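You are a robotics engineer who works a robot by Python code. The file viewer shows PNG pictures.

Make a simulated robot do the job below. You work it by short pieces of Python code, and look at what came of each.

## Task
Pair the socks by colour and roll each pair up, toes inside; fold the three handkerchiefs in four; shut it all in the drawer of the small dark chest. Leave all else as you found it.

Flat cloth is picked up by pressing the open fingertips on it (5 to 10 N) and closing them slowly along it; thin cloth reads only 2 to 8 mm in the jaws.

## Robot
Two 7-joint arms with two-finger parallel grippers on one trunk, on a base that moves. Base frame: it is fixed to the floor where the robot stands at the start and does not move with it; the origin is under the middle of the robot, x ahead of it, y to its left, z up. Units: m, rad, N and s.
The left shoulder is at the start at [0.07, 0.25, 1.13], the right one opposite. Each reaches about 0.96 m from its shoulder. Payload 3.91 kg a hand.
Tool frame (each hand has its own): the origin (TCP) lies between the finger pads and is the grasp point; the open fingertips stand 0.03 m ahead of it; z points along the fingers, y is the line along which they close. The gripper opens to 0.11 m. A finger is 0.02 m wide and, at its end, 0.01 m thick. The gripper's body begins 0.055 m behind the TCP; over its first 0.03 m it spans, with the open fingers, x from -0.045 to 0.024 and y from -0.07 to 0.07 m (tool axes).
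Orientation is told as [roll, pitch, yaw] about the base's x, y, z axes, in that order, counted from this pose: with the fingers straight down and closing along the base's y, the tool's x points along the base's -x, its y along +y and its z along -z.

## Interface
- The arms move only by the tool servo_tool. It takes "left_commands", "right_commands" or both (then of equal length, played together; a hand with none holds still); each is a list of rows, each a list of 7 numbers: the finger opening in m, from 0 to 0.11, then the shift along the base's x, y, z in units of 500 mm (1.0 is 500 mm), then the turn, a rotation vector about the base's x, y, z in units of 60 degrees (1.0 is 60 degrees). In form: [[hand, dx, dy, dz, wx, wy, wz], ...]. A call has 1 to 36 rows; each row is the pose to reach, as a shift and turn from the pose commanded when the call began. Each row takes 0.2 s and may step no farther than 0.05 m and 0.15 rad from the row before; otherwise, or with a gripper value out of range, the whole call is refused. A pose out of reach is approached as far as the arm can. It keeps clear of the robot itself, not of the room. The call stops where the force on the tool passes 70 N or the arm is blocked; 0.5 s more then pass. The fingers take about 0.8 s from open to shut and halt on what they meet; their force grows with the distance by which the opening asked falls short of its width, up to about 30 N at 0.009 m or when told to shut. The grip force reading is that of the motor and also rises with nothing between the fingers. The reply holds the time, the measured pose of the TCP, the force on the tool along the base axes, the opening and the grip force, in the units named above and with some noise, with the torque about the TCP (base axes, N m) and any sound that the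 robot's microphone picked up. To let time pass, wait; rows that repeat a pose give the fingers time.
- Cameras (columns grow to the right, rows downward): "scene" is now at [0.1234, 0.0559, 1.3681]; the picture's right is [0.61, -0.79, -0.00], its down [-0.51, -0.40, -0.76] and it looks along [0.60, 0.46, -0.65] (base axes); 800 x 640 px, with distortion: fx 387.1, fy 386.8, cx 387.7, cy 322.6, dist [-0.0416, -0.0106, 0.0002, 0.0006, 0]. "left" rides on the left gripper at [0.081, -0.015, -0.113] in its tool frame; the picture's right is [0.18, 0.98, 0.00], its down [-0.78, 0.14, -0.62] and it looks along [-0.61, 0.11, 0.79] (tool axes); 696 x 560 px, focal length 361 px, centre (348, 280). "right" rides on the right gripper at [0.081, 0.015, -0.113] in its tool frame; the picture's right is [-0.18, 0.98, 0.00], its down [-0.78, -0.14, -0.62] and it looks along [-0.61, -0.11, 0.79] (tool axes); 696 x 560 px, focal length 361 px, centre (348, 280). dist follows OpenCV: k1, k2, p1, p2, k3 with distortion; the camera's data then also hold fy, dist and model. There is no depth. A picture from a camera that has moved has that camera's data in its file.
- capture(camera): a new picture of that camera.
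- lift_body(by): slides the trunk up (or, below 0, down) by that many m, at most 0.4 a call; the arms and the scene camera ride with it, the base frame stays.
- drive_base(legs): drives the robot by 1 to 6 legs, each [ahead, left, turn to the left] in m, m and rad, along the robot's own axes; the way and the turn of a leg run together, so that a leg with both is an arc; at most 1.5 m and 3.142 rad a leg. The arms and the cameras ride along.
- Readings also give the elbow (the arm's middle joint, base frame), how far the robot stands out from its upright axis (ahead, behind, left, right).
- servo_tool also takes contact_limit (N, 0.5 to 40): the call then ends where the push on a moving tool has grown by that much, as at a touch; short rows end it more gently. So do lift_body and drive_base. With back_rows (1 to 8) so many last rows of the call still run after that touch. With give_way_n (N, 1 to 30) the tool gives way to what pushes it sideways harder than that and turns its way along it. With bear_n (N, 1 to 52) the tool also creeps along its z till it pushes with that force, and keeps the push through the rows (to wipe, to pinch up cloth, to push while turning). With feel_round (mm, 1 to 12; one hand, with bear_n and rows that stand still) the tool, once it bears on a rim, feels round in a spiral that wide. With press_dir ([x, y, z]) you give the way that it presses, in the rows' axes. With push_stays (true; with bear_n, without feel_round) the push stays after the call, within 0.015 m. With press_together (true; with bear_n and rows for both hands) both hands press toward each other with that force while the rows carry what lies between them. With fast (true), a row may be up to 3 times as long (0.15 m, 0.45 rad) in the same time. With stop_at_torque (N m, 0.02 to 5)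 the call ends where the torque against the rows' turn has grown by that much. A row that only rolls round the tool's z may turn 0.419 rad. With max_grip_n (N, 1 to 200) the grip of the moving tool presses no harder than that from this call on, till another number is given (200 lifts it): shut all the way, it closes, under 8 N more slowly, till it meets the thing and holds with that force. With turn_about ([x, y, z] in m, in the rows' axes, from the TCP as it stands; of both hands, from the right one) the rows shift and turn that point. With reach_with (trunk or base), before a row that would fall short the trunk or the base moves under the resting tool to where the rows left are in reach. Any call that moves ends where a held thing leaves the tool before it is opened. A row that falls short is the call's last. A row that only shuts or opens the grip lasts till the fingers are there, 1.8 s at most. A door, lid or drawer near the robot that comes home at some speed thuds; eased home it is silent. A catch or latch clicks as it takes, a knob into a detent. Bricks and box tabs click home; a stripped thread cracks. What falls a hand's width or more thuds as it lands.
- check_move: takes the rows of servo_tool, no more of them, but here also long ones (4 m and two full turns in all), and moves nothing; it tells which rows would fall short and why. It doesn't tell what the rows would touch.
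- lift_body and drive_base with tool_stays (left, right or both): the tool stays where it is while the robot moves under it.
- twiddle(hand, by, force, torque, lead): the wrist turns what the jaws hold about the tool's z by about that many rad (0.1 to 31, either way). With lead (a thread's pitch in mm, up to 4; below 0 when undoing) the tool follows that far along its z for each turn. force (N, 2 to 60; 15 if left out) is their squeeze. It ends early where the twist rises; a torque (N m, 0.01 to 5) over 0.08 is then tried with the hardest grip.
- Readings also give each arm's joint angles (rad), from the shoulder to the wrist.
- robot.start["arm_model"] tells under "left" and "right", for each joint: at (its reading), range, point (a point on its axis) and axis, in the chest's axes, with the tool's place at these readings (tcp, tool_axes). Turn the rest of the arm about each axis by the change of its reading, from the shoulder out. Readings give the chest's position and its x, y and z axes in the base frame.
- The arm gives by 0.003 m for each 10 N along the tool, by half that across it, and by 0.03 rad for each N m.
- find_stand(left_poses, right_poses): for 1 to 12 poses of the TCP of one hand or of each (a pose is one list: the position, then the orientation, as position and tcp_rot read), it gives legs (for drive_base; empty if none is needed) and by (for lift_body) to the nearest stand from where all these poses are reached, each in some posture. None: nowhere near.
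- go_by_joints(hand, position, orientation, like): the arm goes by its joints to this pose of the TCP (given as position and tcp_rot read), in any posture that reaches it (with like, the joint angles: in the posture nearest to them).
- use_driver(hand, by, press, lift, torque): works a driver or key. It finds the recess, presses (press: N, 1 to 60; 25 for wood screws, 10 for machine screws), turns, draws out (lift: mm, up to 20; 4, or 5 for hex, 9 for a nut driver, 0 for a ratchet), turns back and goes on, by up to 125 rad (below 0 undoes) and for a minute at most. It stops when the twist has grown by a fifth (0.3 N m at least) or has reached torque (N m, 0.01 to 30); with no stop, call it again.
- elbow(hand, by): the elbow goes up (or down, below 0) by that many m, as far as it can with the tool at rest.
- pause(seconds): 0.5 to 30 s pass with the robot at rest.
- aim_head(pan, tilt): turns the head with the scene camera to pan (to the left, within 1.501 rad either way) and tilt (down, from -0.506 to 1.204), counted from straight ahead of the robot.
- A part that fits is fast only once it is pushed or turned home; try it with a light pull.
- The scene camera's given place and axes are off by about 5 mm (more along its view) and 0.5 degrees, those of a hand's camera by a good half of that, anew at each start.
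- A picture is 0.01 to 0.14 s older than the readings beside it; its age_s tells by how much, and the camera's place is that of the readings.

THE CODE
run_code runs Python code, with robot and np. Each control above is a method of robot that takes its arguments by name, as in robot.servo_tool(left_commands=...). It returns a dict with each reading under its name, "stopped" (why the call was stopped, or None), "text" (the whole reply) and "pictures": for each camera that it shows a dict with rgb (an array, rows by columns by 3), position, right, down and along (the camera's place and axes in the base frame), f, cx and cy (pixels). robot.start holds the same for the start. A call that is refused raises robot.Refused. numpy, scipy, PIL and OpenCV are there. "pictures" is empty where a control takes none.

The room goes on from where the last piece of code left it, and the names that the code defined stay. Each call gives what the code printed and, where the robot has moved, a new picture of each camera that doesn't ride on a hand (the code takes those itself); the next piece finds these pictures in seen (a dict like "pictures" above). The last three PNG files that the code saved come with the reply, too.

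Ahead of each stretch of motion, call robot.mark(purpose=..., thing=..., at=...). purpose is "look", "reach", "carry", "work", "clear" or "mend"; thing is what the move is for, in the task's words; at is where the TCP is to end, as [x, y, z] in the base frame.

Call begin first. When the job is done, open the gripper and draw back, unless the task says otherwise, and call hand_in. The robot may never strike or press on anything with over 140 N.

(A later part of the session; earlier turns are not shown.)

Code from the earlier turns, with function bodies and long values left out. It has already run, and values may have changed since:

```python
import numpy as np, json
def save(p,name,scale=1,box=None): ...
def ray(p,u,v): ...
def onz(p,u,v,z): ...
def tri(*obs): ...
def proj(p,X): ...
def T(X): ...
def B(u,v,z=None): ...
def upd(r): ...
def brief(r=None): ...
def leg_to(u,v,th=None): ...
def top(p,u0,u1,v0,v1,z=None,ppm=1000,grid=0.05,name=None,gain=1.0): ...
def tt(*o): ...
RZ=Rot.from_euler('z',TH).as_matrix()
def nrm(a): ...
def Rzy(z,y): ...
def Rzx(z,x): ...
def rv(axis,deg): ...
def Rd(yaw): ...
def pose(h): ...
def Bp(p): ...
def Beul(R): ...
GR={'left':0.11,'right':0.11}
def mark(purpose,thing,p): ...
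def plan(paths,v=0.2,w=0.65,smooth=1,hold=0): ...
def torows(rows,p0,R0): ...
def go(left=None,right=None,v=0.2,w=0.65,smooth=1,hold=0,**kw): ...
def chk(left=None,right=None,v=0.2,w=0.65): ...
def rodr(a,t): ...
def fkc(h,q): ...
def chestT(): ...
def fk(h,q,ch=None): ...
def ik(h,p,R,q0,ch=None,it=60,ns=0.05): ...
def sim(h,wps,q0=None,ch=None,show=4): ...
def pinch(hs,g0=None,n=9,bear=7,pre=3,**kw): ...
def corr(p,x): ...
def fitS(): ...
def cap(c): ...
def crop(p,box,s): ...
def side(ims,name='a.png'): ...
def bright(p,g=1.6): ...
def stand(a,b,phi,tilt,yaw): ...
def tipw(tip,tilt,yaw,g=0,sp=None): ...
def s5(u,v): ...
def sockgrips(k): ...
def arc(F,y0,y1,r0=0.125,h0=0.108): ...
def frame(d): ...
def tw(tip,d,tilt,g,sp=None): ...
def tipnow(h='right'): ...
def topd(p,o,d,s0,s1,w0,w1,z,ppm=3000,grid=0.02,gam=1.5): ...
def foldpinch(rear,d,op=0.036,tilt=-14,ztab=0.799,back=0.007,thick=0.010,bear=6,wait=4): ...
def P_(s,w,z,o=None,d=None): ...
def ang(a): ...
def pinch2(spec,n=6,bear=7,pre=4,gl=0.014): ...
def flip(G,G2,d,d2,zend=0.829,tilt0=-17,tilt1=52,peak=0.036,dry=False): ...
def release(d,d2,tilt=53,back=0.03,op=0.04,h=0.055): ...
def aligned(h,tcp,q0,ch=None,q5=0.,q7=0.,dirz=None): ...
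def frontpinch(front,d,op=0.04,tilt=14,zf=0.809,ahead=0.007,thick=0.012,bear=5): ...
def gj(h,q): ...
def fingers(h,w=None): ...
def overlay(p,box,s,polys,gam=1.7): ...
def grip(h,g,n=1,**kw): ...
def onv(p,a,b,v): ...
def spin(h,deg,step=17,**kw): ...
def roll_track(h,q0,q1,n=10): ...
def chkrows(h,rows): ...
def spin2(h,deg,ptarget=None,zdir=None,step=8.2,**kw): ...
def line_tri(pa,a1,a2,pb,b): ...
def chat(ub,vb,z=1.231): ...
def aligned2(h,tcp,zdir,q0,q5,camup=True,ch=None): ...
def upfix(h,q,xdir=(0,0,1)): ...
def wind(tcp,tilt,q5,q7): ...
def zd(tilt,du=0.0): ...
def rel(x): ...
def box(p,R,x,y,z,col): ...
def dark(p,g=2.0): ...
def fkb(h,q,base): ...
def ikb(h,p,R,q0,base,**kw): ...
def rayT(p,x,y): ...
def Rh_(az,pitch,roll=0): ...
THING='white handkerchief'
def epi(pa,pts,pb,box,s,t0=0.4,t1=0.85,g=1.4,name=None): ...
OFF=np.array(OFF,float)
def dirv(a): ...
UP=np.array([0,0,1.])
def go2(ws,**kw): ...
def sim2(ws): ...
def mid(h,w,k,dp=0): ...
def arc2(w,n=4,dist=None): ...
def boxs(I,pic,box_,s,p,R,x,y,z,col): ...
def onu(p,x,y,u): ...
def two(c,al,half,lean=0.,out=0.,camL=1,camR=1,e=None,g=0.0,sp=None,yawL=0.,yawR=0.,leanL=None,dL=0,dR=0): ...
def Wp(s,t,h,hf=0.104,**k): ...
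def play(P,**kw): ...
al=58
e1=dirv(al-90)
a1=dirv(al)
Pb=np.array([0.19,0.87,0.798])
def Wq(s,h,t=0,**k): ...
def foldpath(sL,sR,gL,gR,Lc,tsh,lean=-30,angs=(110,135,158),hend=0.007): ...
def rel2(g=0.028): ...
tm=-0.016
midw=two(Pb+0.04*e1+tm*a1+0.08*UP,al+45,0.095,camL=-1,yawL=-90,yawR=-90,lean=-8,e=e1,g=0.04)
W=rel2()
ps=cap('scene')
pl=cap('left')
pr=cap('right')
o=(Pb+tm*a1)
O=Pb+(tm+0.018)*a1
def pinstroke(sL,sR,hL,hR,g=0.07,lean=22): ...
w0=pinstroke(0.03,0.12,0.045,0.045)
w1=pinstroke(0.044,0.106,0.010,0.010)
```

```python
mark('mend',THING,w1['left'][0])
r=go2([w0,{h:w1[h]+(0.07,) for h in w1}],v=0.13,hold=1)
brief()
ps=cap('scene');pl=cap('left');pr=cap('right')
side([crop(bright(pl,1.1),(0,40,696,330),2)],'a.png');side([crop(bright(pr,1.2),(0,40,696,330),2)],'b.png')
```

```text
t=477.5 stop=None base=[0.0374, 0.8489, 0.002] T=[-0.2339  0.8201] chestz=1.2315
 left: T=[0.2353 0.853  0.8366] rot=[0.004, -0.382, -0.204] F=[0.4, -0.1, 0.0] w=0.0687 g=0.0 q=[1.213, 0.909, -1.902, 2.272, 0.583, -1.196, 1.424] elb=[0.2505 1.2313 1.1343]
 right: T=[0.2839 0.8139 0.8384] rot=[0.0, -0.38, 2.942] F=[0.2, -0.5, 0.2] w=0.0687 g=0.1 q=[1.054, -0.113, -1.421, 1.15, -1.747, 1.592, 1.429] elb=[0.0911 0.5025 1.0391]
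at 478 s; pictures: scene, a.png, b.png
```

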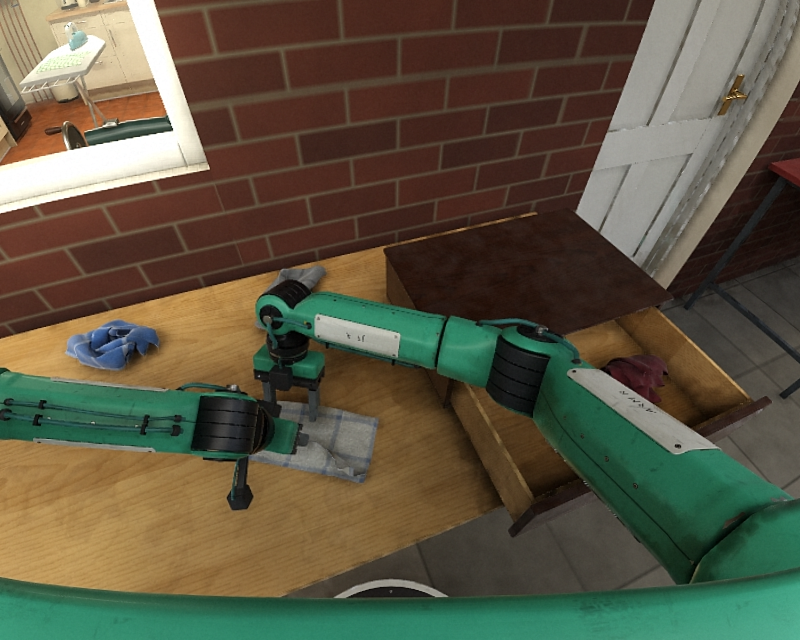

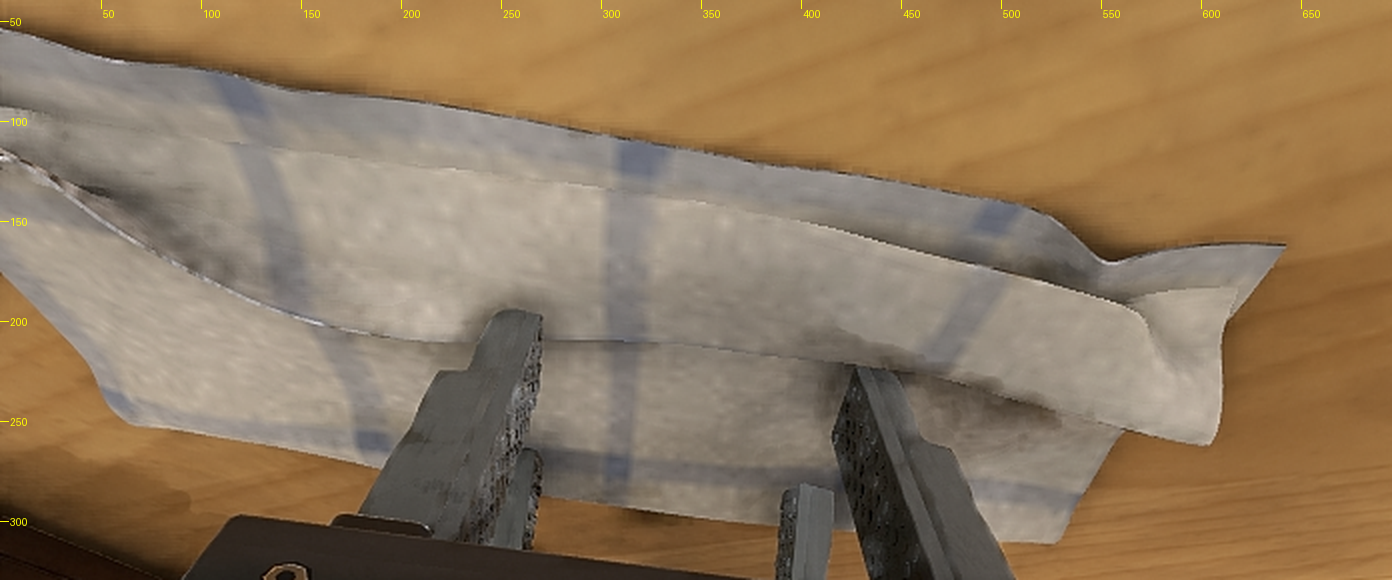

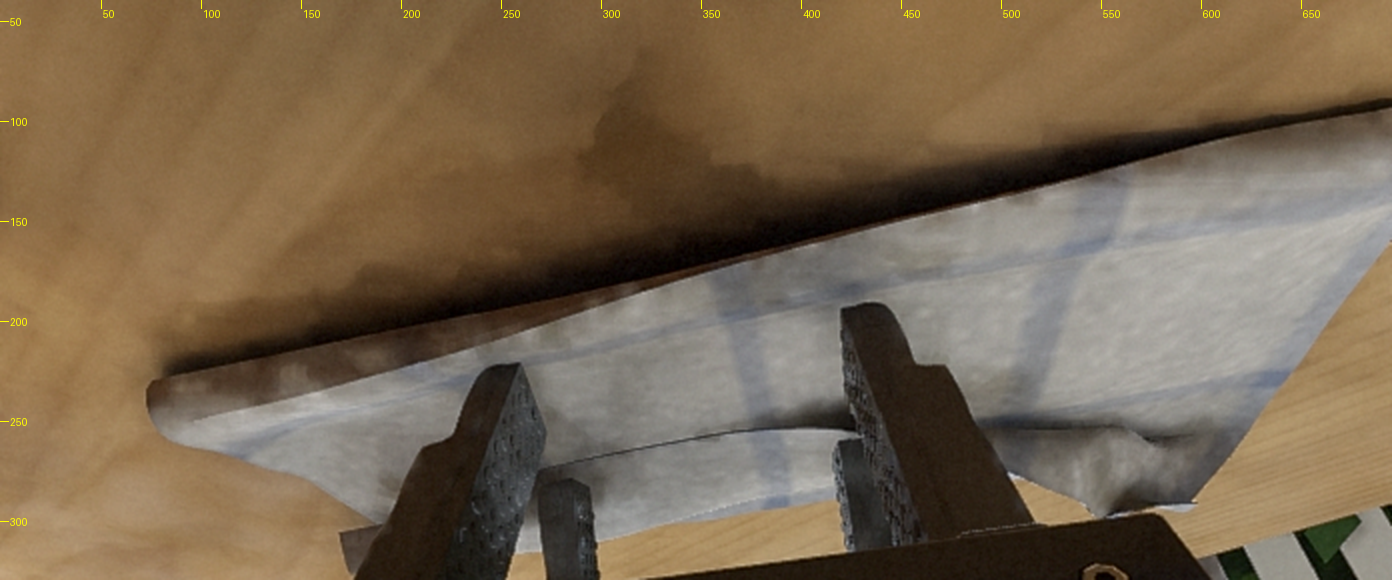

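```python
g=0.07;dn_=-0.005*UP
def rowsrel(g,shifts): return [[float(g)]+(RZ@np.array(s)/0.5).tolist()+[0,0,0] for s in shifts]
sl=[dn_]*4+[dn_-e1*s for s in np.linspace(0.008,0.082,10)]
r=upd(robot.servo_tool(left_commands=rowsrel(g,sl),right_commands=rowsrel(g,[dn_]*len(sl)),bear_n=3,press_dir=[0,0,-1]))
print(r['stopped']);brief()
ps=cap('scene');pl=cap('left');pr=cap('right')
side([crop(bright(pl,1.1),(0,100,696,350),2)],'a.png');side([crop(bright(pr,1.2),(0,40,696,330),2)],'b.png')
```

```text
None
t=480.8 stop=None base=[0.0375, 0.8489, 0.0] T=[-0.2338  0.82  ] chestz=1.2316
 left: T=[0.1664 0.8965 0.8285] rot=[-0.002, -0.386, -0.206] F=[1.8, -1.1, 2.9] w=0.0687 g=0.2 q=[1.079, 1.004, -1.946, 2.431, 0.37, -1.258, 1.503] elb=[0.2194 1.2681 1.116 ]
 right: T=[0.2841 0.8138 0.8306] rot=[0.0, -0.38, 2.942] F=[0.3, -0.1, 2.9] w=0.0687 g=0.0 q=[1.047, -0.117, -1.428, 1.134, -1.752, 1.58, 1.417] elb=[0.0908 0.5047 1.037 ]
at 481 s; pictures: scene, a.png, b.png
```

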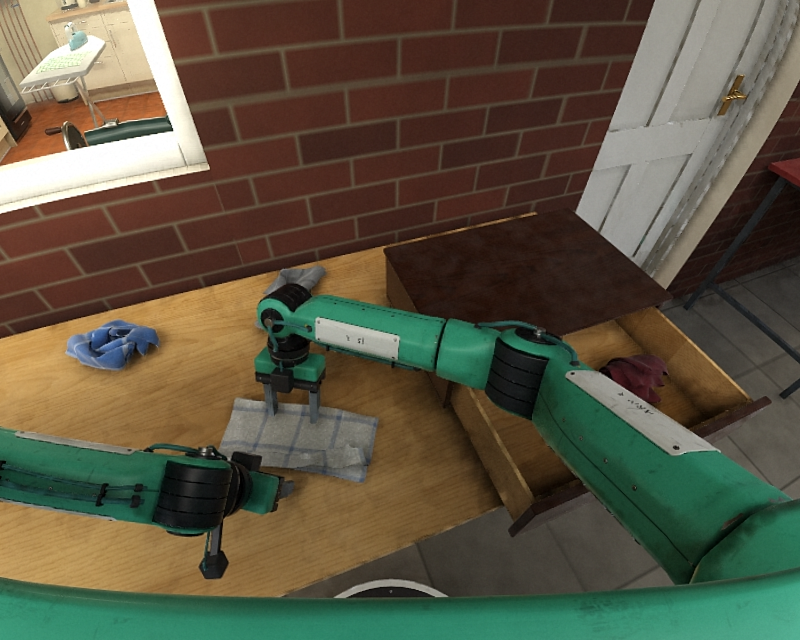

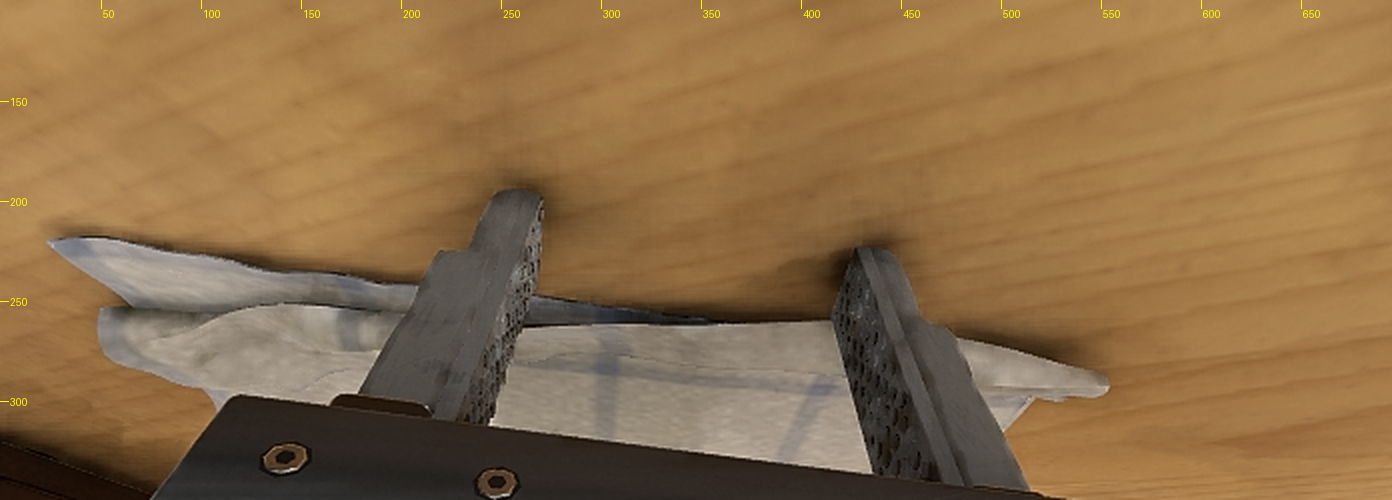

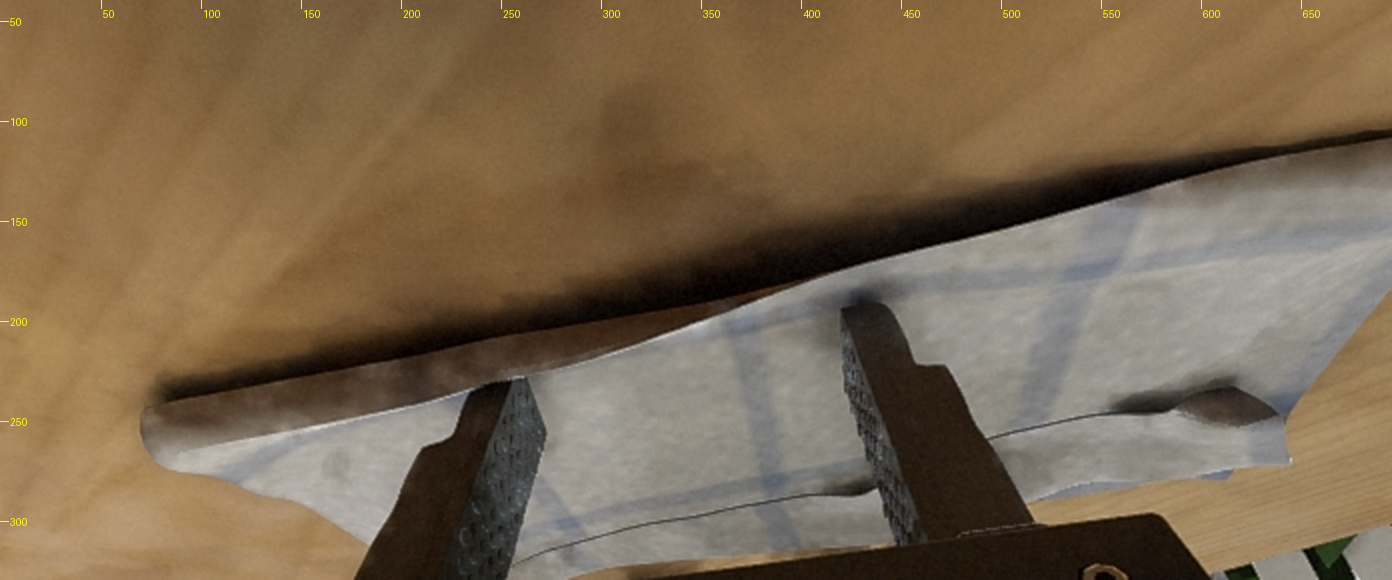

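```python
side([crop(bright(ps,1.3),(205,385,390,500),7)],'a.png')
side([crop(bright(pr,1.3),(470,200,696,320),6)],'b.png')
side([crop(bright(pl,1.1),(10,200,260,320),5.5)],'c.png')
```

```text
at 481 s; pictures: a.png, b.png, c.png
```

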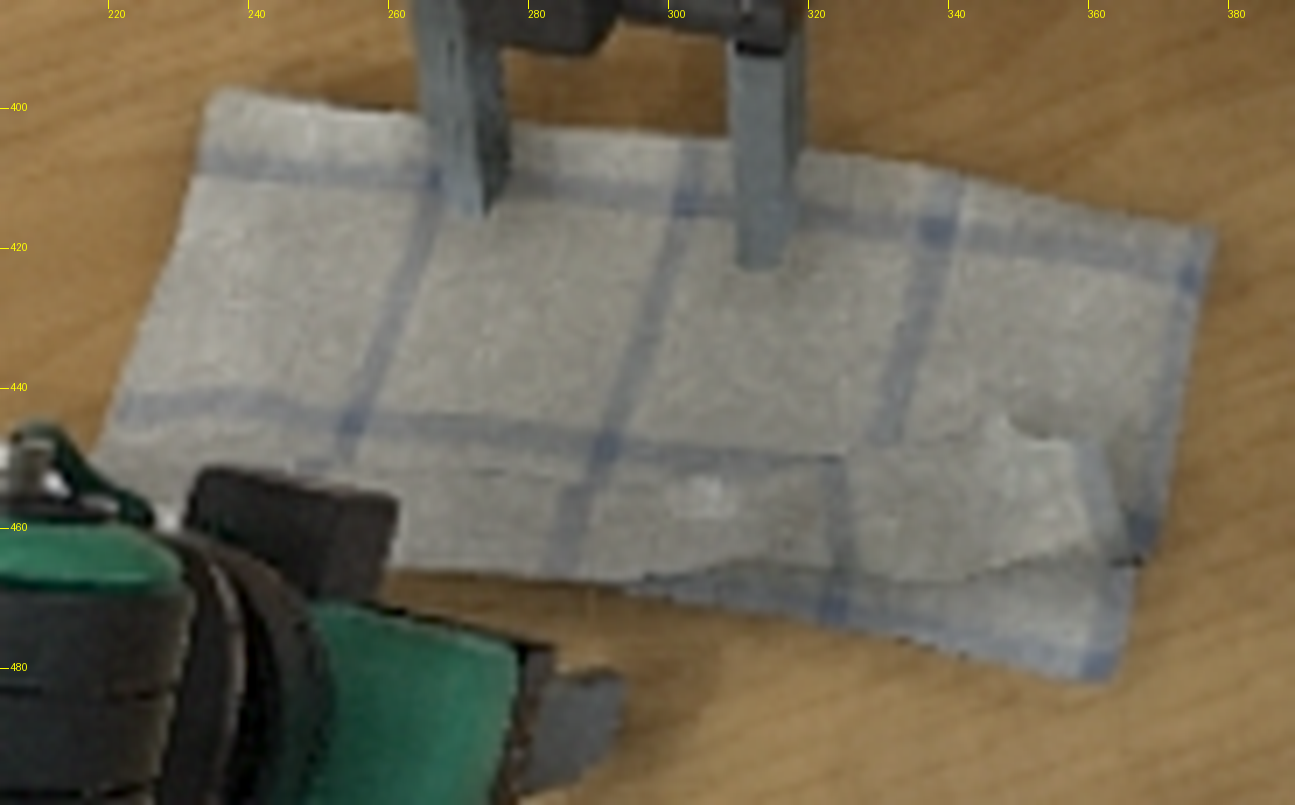

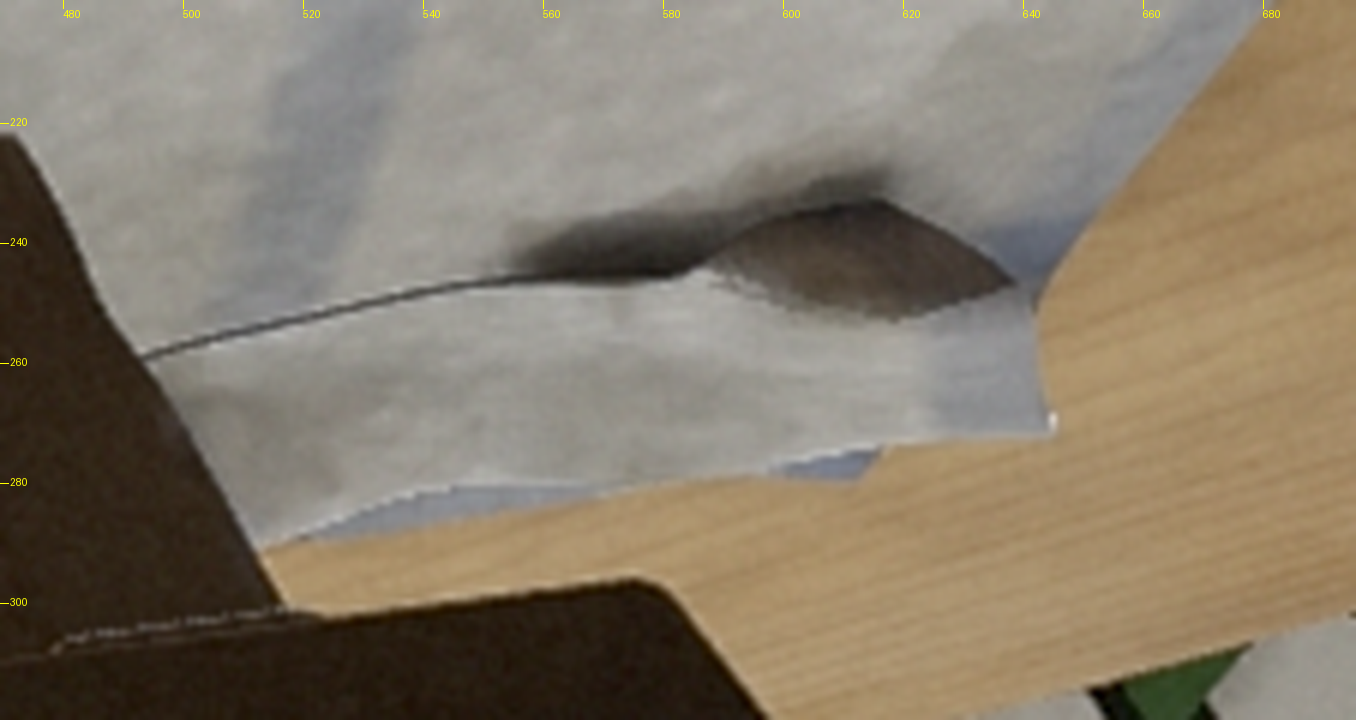

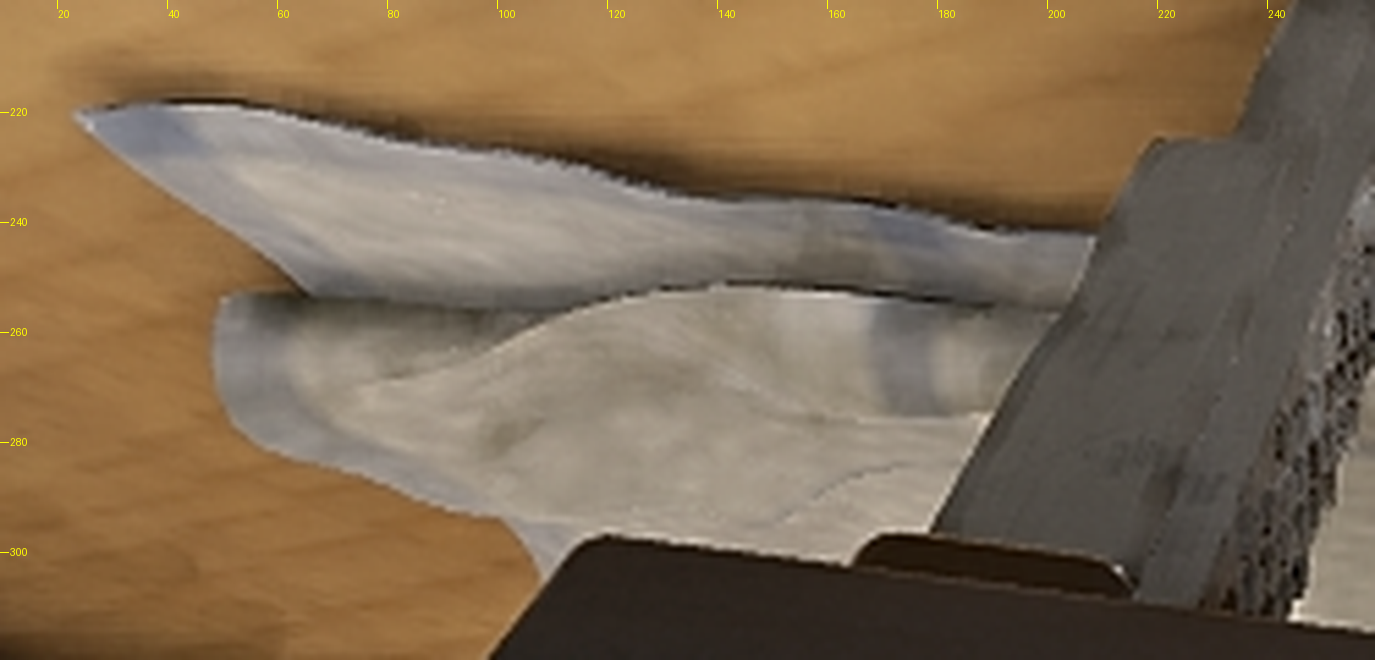

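```python
ps=cap('scene'); pl=cap('left'); pr=cap('right')
from PIL import Image
Image.fromarray(ps['rgb']).resize((1600,1280),Image.LANCZOS).save('s.png')
Image.fromarray(np.hstack([pl['rgb'],pr['rgb']])).save('lr.png')
print(GR)
```

```text
{'left': np.float64(0.07), 'right': np.float64(0.07)}
at 481 s; pictures: s.png, lr.png
```

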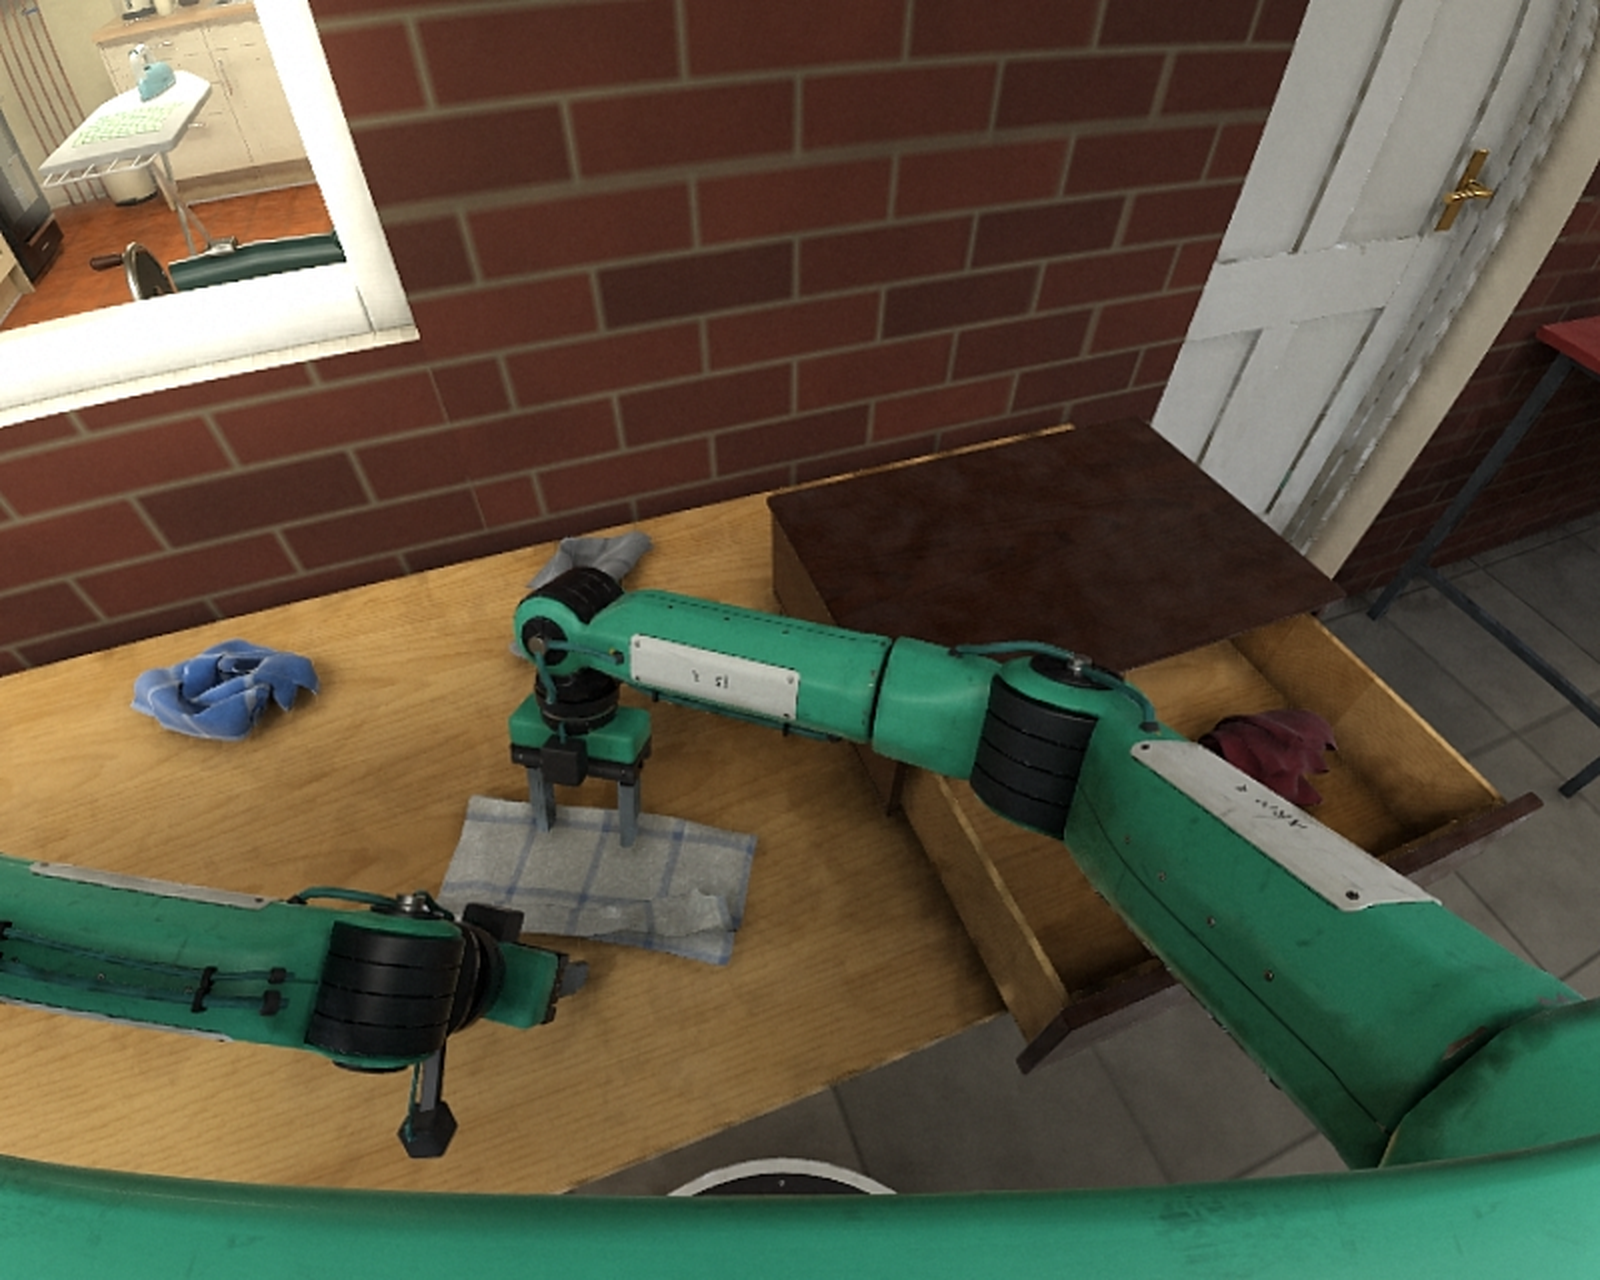

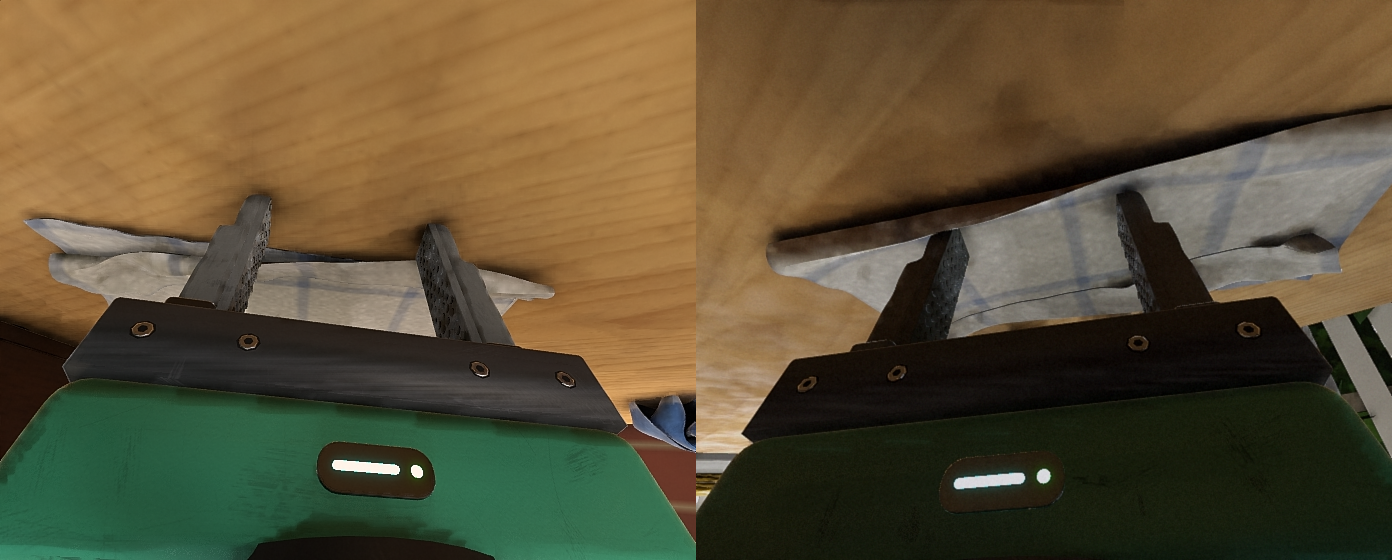

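```python
side([crop(ps,(210,385,390,495),8)],'a.png')
side([crop(pl,(10,180,570,340),2.6)],'b.png')
side([crop({'rgb':np.clip(pr['rgb']*1.6,0,255)},(60,90,696,350),2.3)],'c.png')
```

```text
at 481 s; pictures: a.png, b.png, c.png
```

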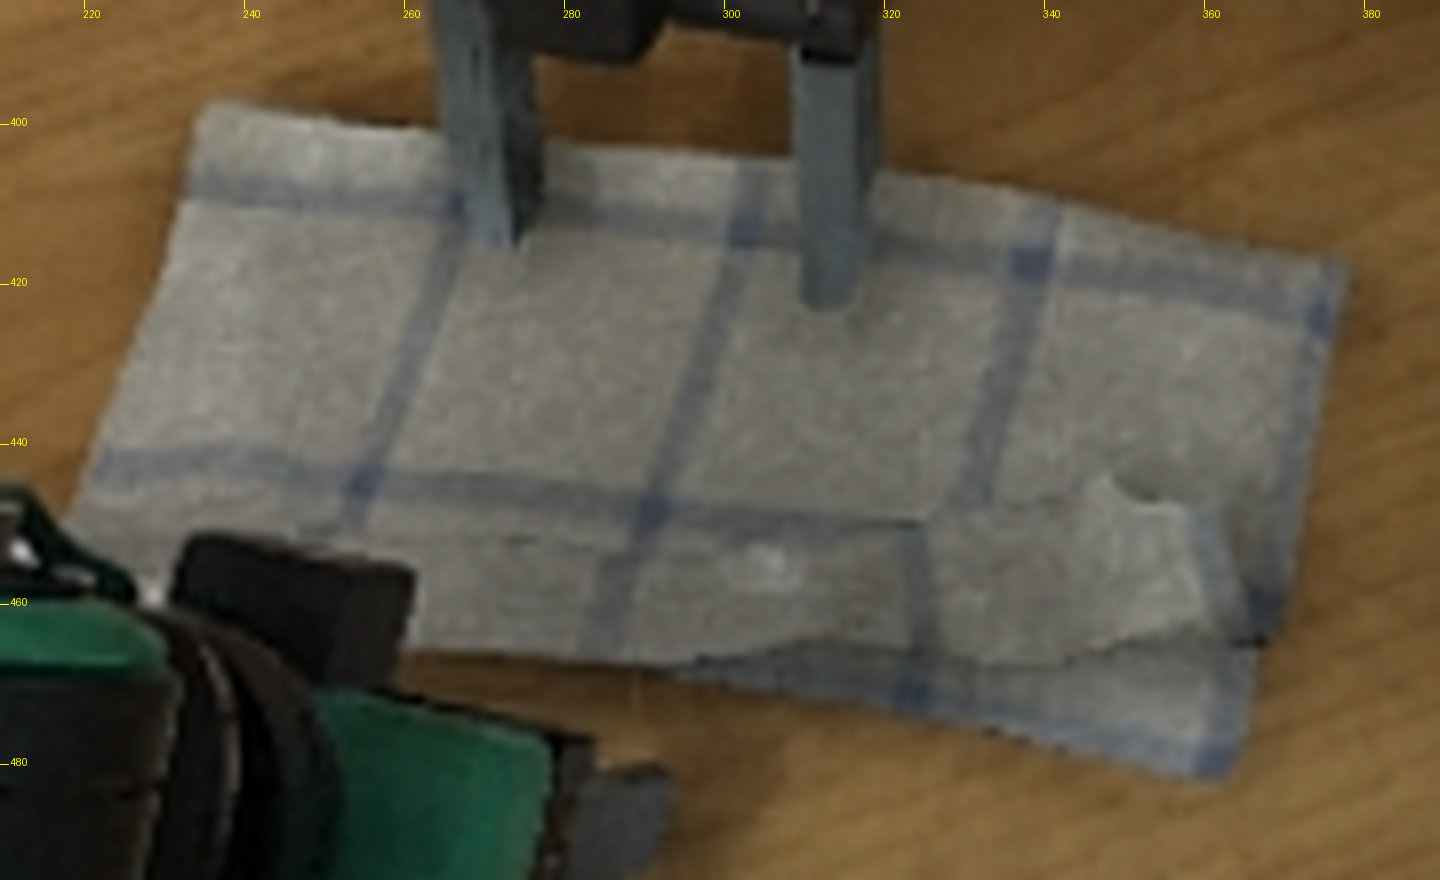

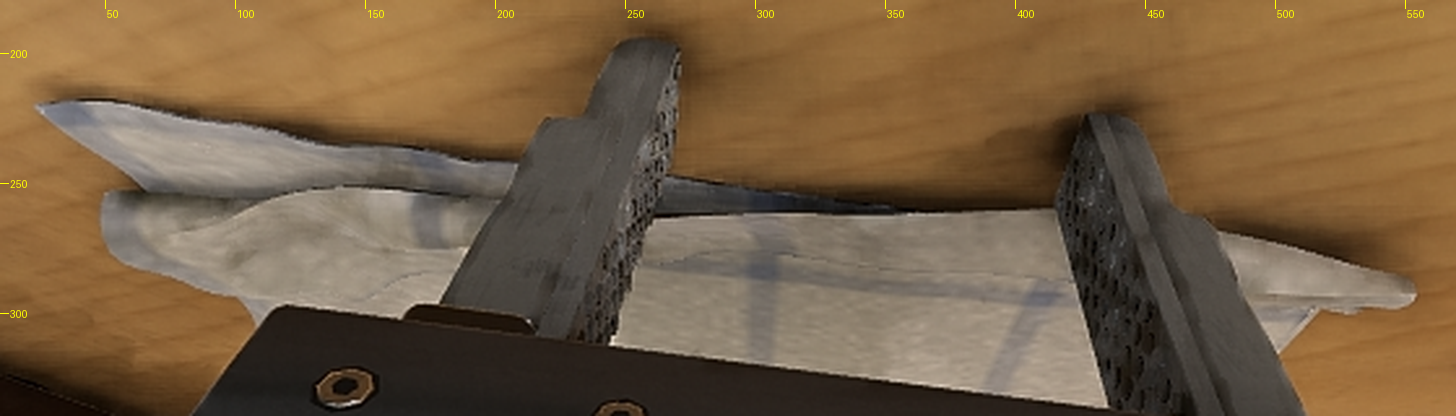

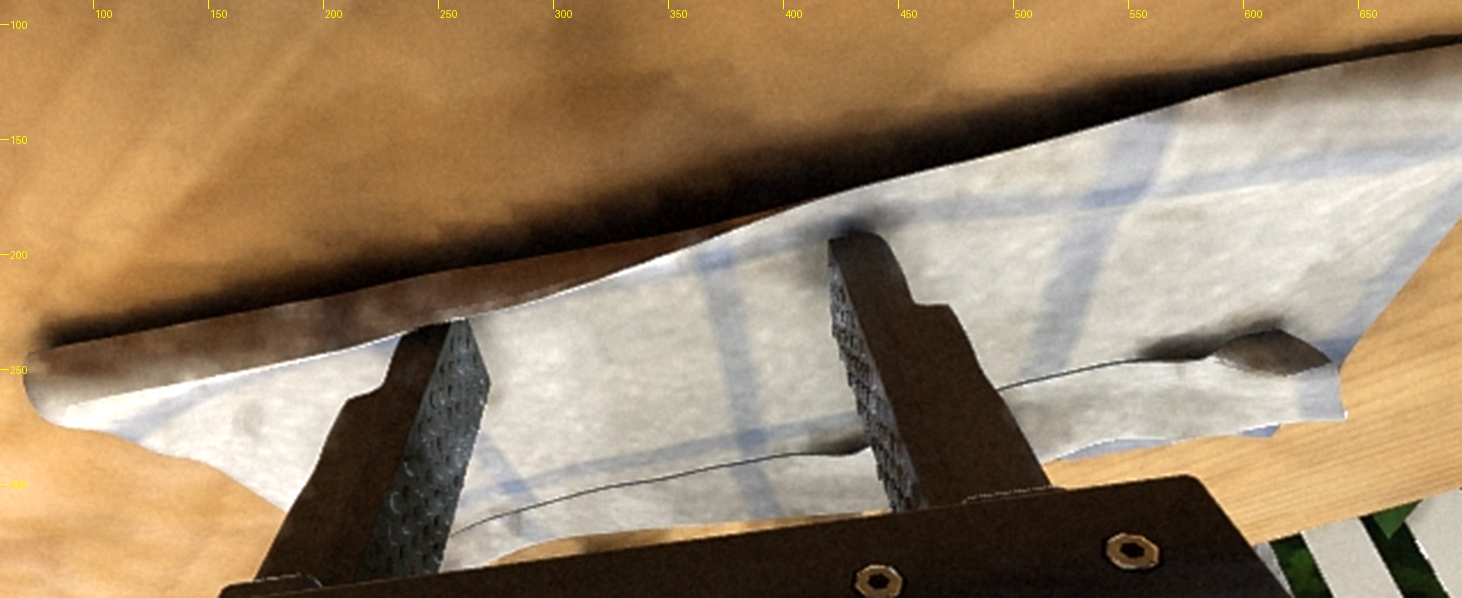

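```python
p,R=pose('right')
mark('mend','white handkerchief',p+0.022*e1)
before=top(ps,0.1,0.42,0.66,1.06,z=0.8,ppm=2000)
r=go(right=[(p+0.022*e1,R,None)],v=0.03,bear_n=3,press_dir=[0,0,-1]);brief()
ps=cap('scene');pl=cap('left');pr=cap('right')
side([before,top(ps,0.1,0.42,0.66,1.06,z=0.8,ppm=2000)],'a.png')
side([pl['rgb'],pr['rgb']],'b.png')
```

```text
t=482.5 stop=None base=[0.0374, 0.8489, 0.0] T=[-0.2339  0.8201] chestz=1.2316
 left: T=[0.1662 0.8967 0.8284] rot=[0.0, -0.384, -0.206] F=[1.6, -1.2, 3.4] w=0.0687 g=0.0 q=[1.079, 1.004, -1.946, 2.431, 0.37, -1.26, 1.503] elb=[0.2194 1.2681 1.116 ]
 right: T=[0.3031 0.8024 0.8305] rot=[0.0, -0.382, 2.942] F=[-0.6, -0.8, 2.7] w=0.0687 g=0.0 q=[1.065, -0.129, -1.419, 1.061, -1.74, 1.583, 1.356] elb=[0.0941 0.5077 1.0431]
at 483 s; pictures: scene, a.png, b.png
```

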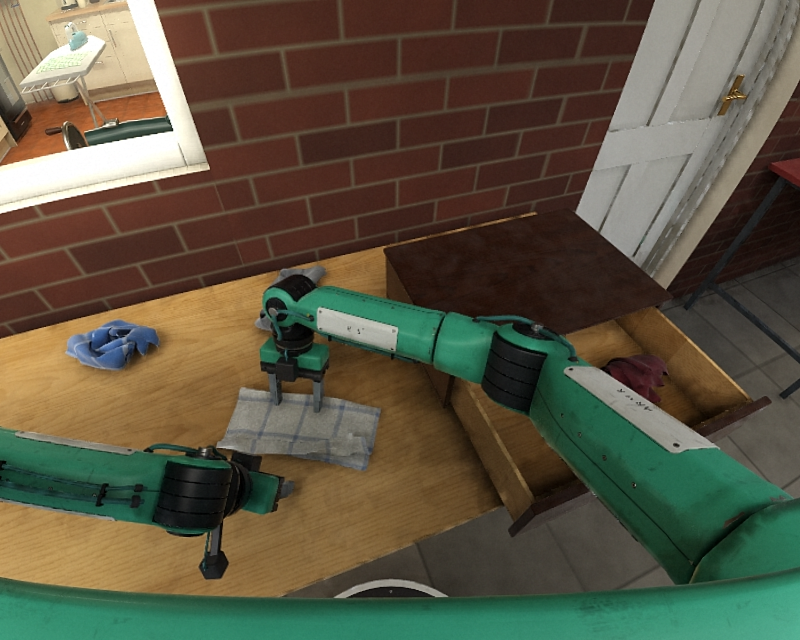

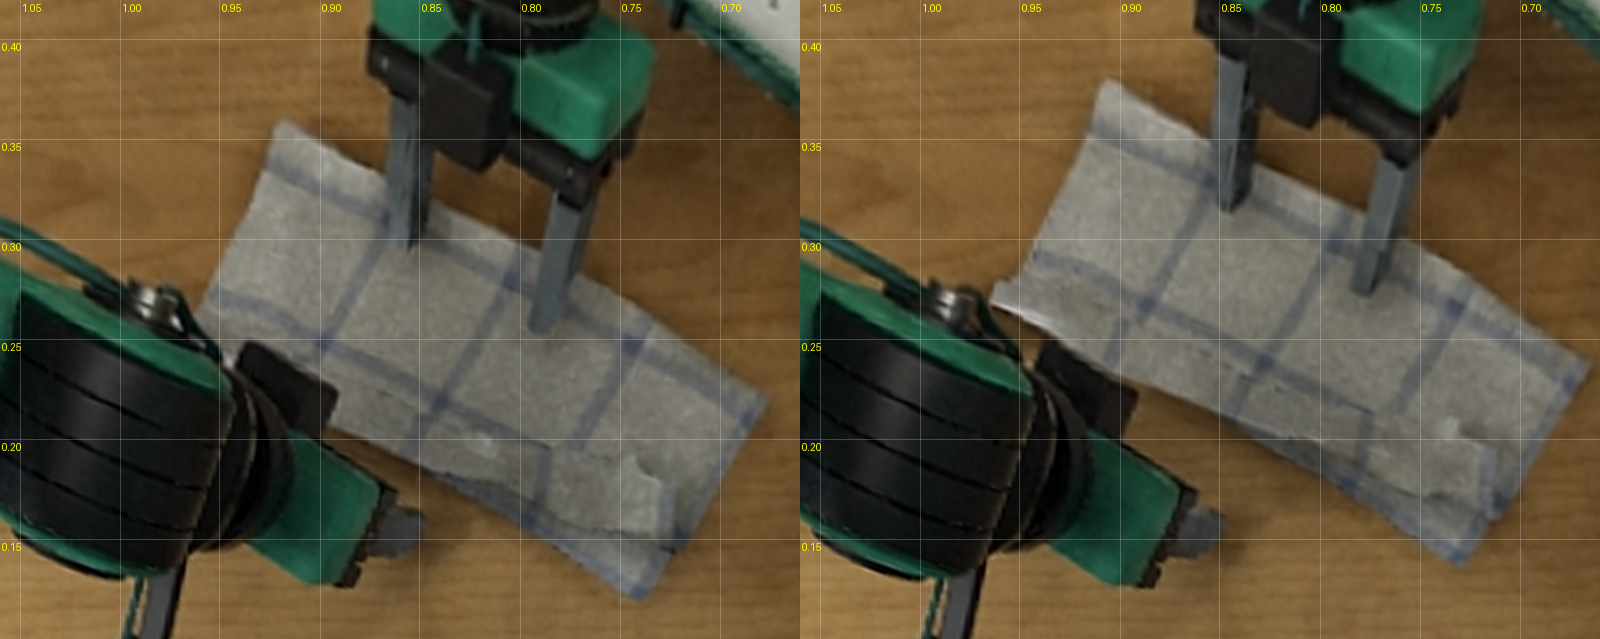

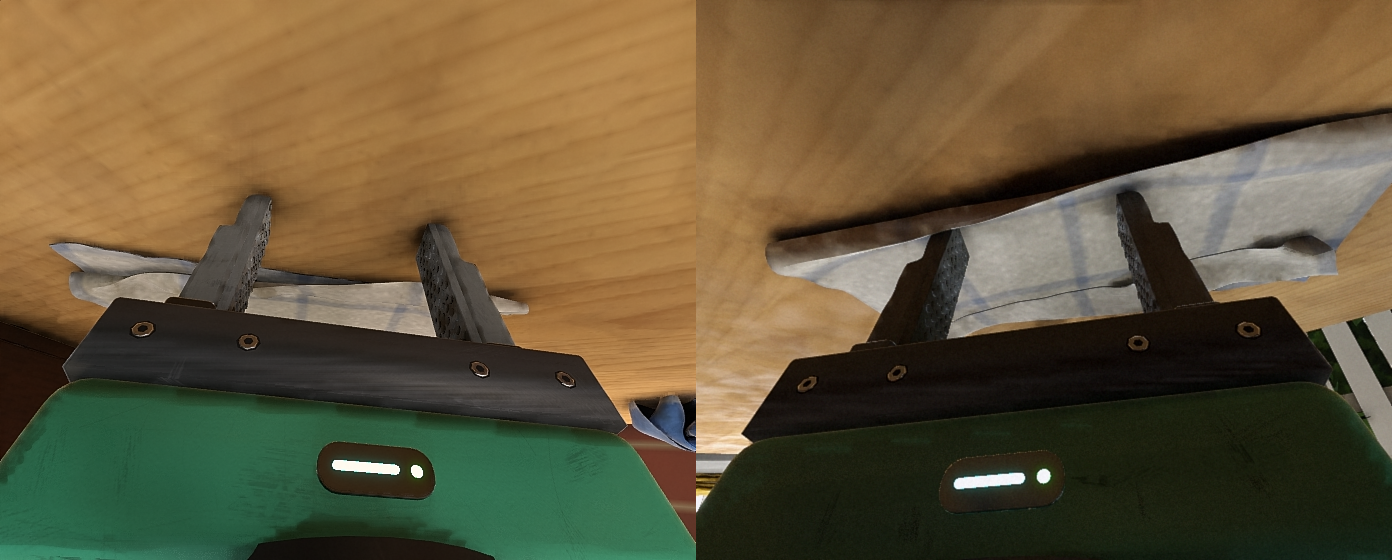

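```python
def st(p): d=np.array(p)-Pb; return np.round([d@e1,d@a1,d[2]],4)
for x,y in[(72,240),(66,255),(200,215),(400,172),(600,120)]: print(st(T(onz(pr,x,y,0.804))))
cc=Pb+0.122*e1-0.015*a1
for cl in(1,-1):
    w0={h:(pose(h)[0]+0.04*UP,pose(h)[1],0.06) for h in('left','right')}
    w1=two(cc+0.05*UP,al,0.117,camL=cl,camR=1,g=0.04);w2=two(cc+0.003*UP,al,0.117,camL=cl,camR=1,g=0.04)
    w3=two(cc+0.06*e1+0.18*UP,al,0.117,camL=cl,camR=1);w4=two(cc-0.13*e1+0.01*UP,al,0.117,camL=cl,camR=1,lean=-20)
    sim2([w0,w1,w2,w3,w4])
```

```text
[0.1425 0.1177 0.006 ]
[0.1337 0.1287 0.006 ]
[0.1448 0.0579 0.006 ]
[ 0.15   -0.0239  0.006 ]
[ 0.1582 -0.091   0.006 ]
left
   [0.166 0.897 0.868] q [ 1.12  1.04 -1.88  2.48  0.47 -1.31  1.46] err 0.008 0.02 elb [0.22 1.28 1.13]
   [0.358 0.895 0.876] q [ 1.37  0.93 -1.76  1.87  1.35 -1.27 -0.79] err 0.000 0.00 elb [0.26 1.23 1.18]
   [0.358 0.895 0.829] q [ 1.28  0.9  -1.76  1.81  1.28 -1.22 -0.79] err 0.000 0.00 elb [0.26 1.23 1.15]
   [0.409 0.863 1.006] q [ 1.52  0.87 -1.59  1.77  1.52 -1.52 -0.87] err 0.000 0.00 elb [0.28 1.21 1.22]
   [0.239 0.969 0.834] q [ 1.01  1.27 -1.73  2.32  0.61 -1.03 -0.44] err 0.000 0.00 elb [0.16 1.34 1.16]
right
   [0.303 0.802 0.87 ] q [ 1.13 -0.12 -1.42  1.1  -1.68  1.61  1.4 ] err 0.000 0.00 elb [0.1  0.5  1.06]
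   [0.224 0.693 0.878] q [ 1.37  0.23 -1.78  1.76 -1.82  1.36  0.21] err 0.000 0.00 elb [0.08 0.36 1.15]
   [0.224 0.693 0.831] q [ 1.31  0.21 -1.83  1.7  -1.88  1.31  0.2 ] err 0.000 0.00 elb [0.08 0.37 1.12]
   [0.274 0.662 1.008] q [ 1.58  0.26 -1.66  1.7  -1.58  1.48  0.07] err 0.000 0.00 elb [0.08 0.35 1.23]
   [0.105 0.768 0.836] q [ 1.37 -0.05 -2.07  2.02 -2.22  1.5   0.87] err 0.000 0.00 elb [0.12 0.46 1.14]
left
   [0.166 0.897 0.868] q [ 1.12  1.04 -1.88  2.48  0.47 -1.31  1.46] err 0.008 0.02 elb [0.22 1.28 1.13]
   [0.358 0.895 0.876] q [ 1.08  0.93 -1.39  1.87  1.23 -1.45  2.3 ] err 0.000 0.00 elb [0.24 1.24 1.12]
   [0.358 0.895 0.829] q [ 1.02  0.9  -1.41  1.81  1.17 -1.38  2.29] err 0.000 0.00 elb [0.23 1.24 1.1 ]
   [0.409 0.863 1.006] q [ 1.32  0.85 -1.33  1.77  1.42 -1.65  2.26] err 0.000 0.00 elb [0.27 1.21 1.17]
   [0.239 0.969 0.834] q [ 0.77  1.27 -1.46  2.32  0.62 -1.07  2.63] err 0.000 0.00 elb [0.14 1.35 1.14]
right
   [0.303 0.802 0.87 ] q [ 1.13 -0.12 -1.42  1.1  -1.68  1.61  1.4 ] err 0.000 0.00 elb [0.1  0.5  1.06]
   [0.224 0.693 0.878] q [ 1.37  0.23 -1.78  1.76 -1.82  1.36  0.21] err 0.000 0.00 elb [0.08 0.36 1.15]
   [0.224 0.693 0.831] q [ 1.31  0.21 -1.83  1.7  -1.88  1.31  0.2 ] err 0.000 0.00 elb [0.08 0.37 1.12]
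   [0.274 0.662 1.008] q [ 1.58  0.26 -1.66  1.7  -1.58  1.48  0.07] err 0.000 0.00 elb [0.08 0.35 1.23]
   [0.105 0.768 0.836] q [ 1.37 -0.05 -2.07  2.02 -2.22  1.5   0.87] err 0.000 0.00 elb [0.12 0.46 1.14]
at 483 s; pictures: none, as the robot has not moved
```

```python
cc=Pb+0.14*e1-0.015*a1
w0={'left':(pose('left')[0]+0.035*UP+np.array([0.02,0.005,0]),pose('left')[1],0.065),'right':(pose('right')[0]+0.04*UP,pose('right')[1],0.065)}
w1=two(cc+0.04*UP,al,0.117,camL=1,camR=1,g=0.04,dL=-0.007*e1,dR=0.008*e1)
mark('mend','white handkerchief',w1['right'][0]-0.035*UP)
r=go2([w0,w1]);brief()
ps=cap('scene');pl=cap('left');pr=cap('right')
side([pl['rgb'],pr['rgb']],'b.png')
```

```text
t=486.2 stop=None base=[0.0374, 0.8489, 0.002] T=[-0.2339  0.8201] chestz=1.231
 left: T=[0.3668 0.8896 0.8652] rot=[0.003, 0.0, -1.775] F=[0.4, -0.5, -0.3] w=0.0405 g=0.1 q=[1.595, 0.859, -2.077, 1.85, 1.435, -1.094, -0.754] elb=[0.2769 1.2075 1.228 ]
 right: T=[0.2454 0.6792 0.8678] rot=[-0.002, -0.002, -1.778] F=[-0.2, -0.5, -0.6] w=0.0417 g=0.1 q=[1.227, 0.253, -1.62, 1.702, -1.922, 1.485, 0.106] elb=[0.0632 0.3571 1.0982]
at 486 s; pictures: scene, b.png
```

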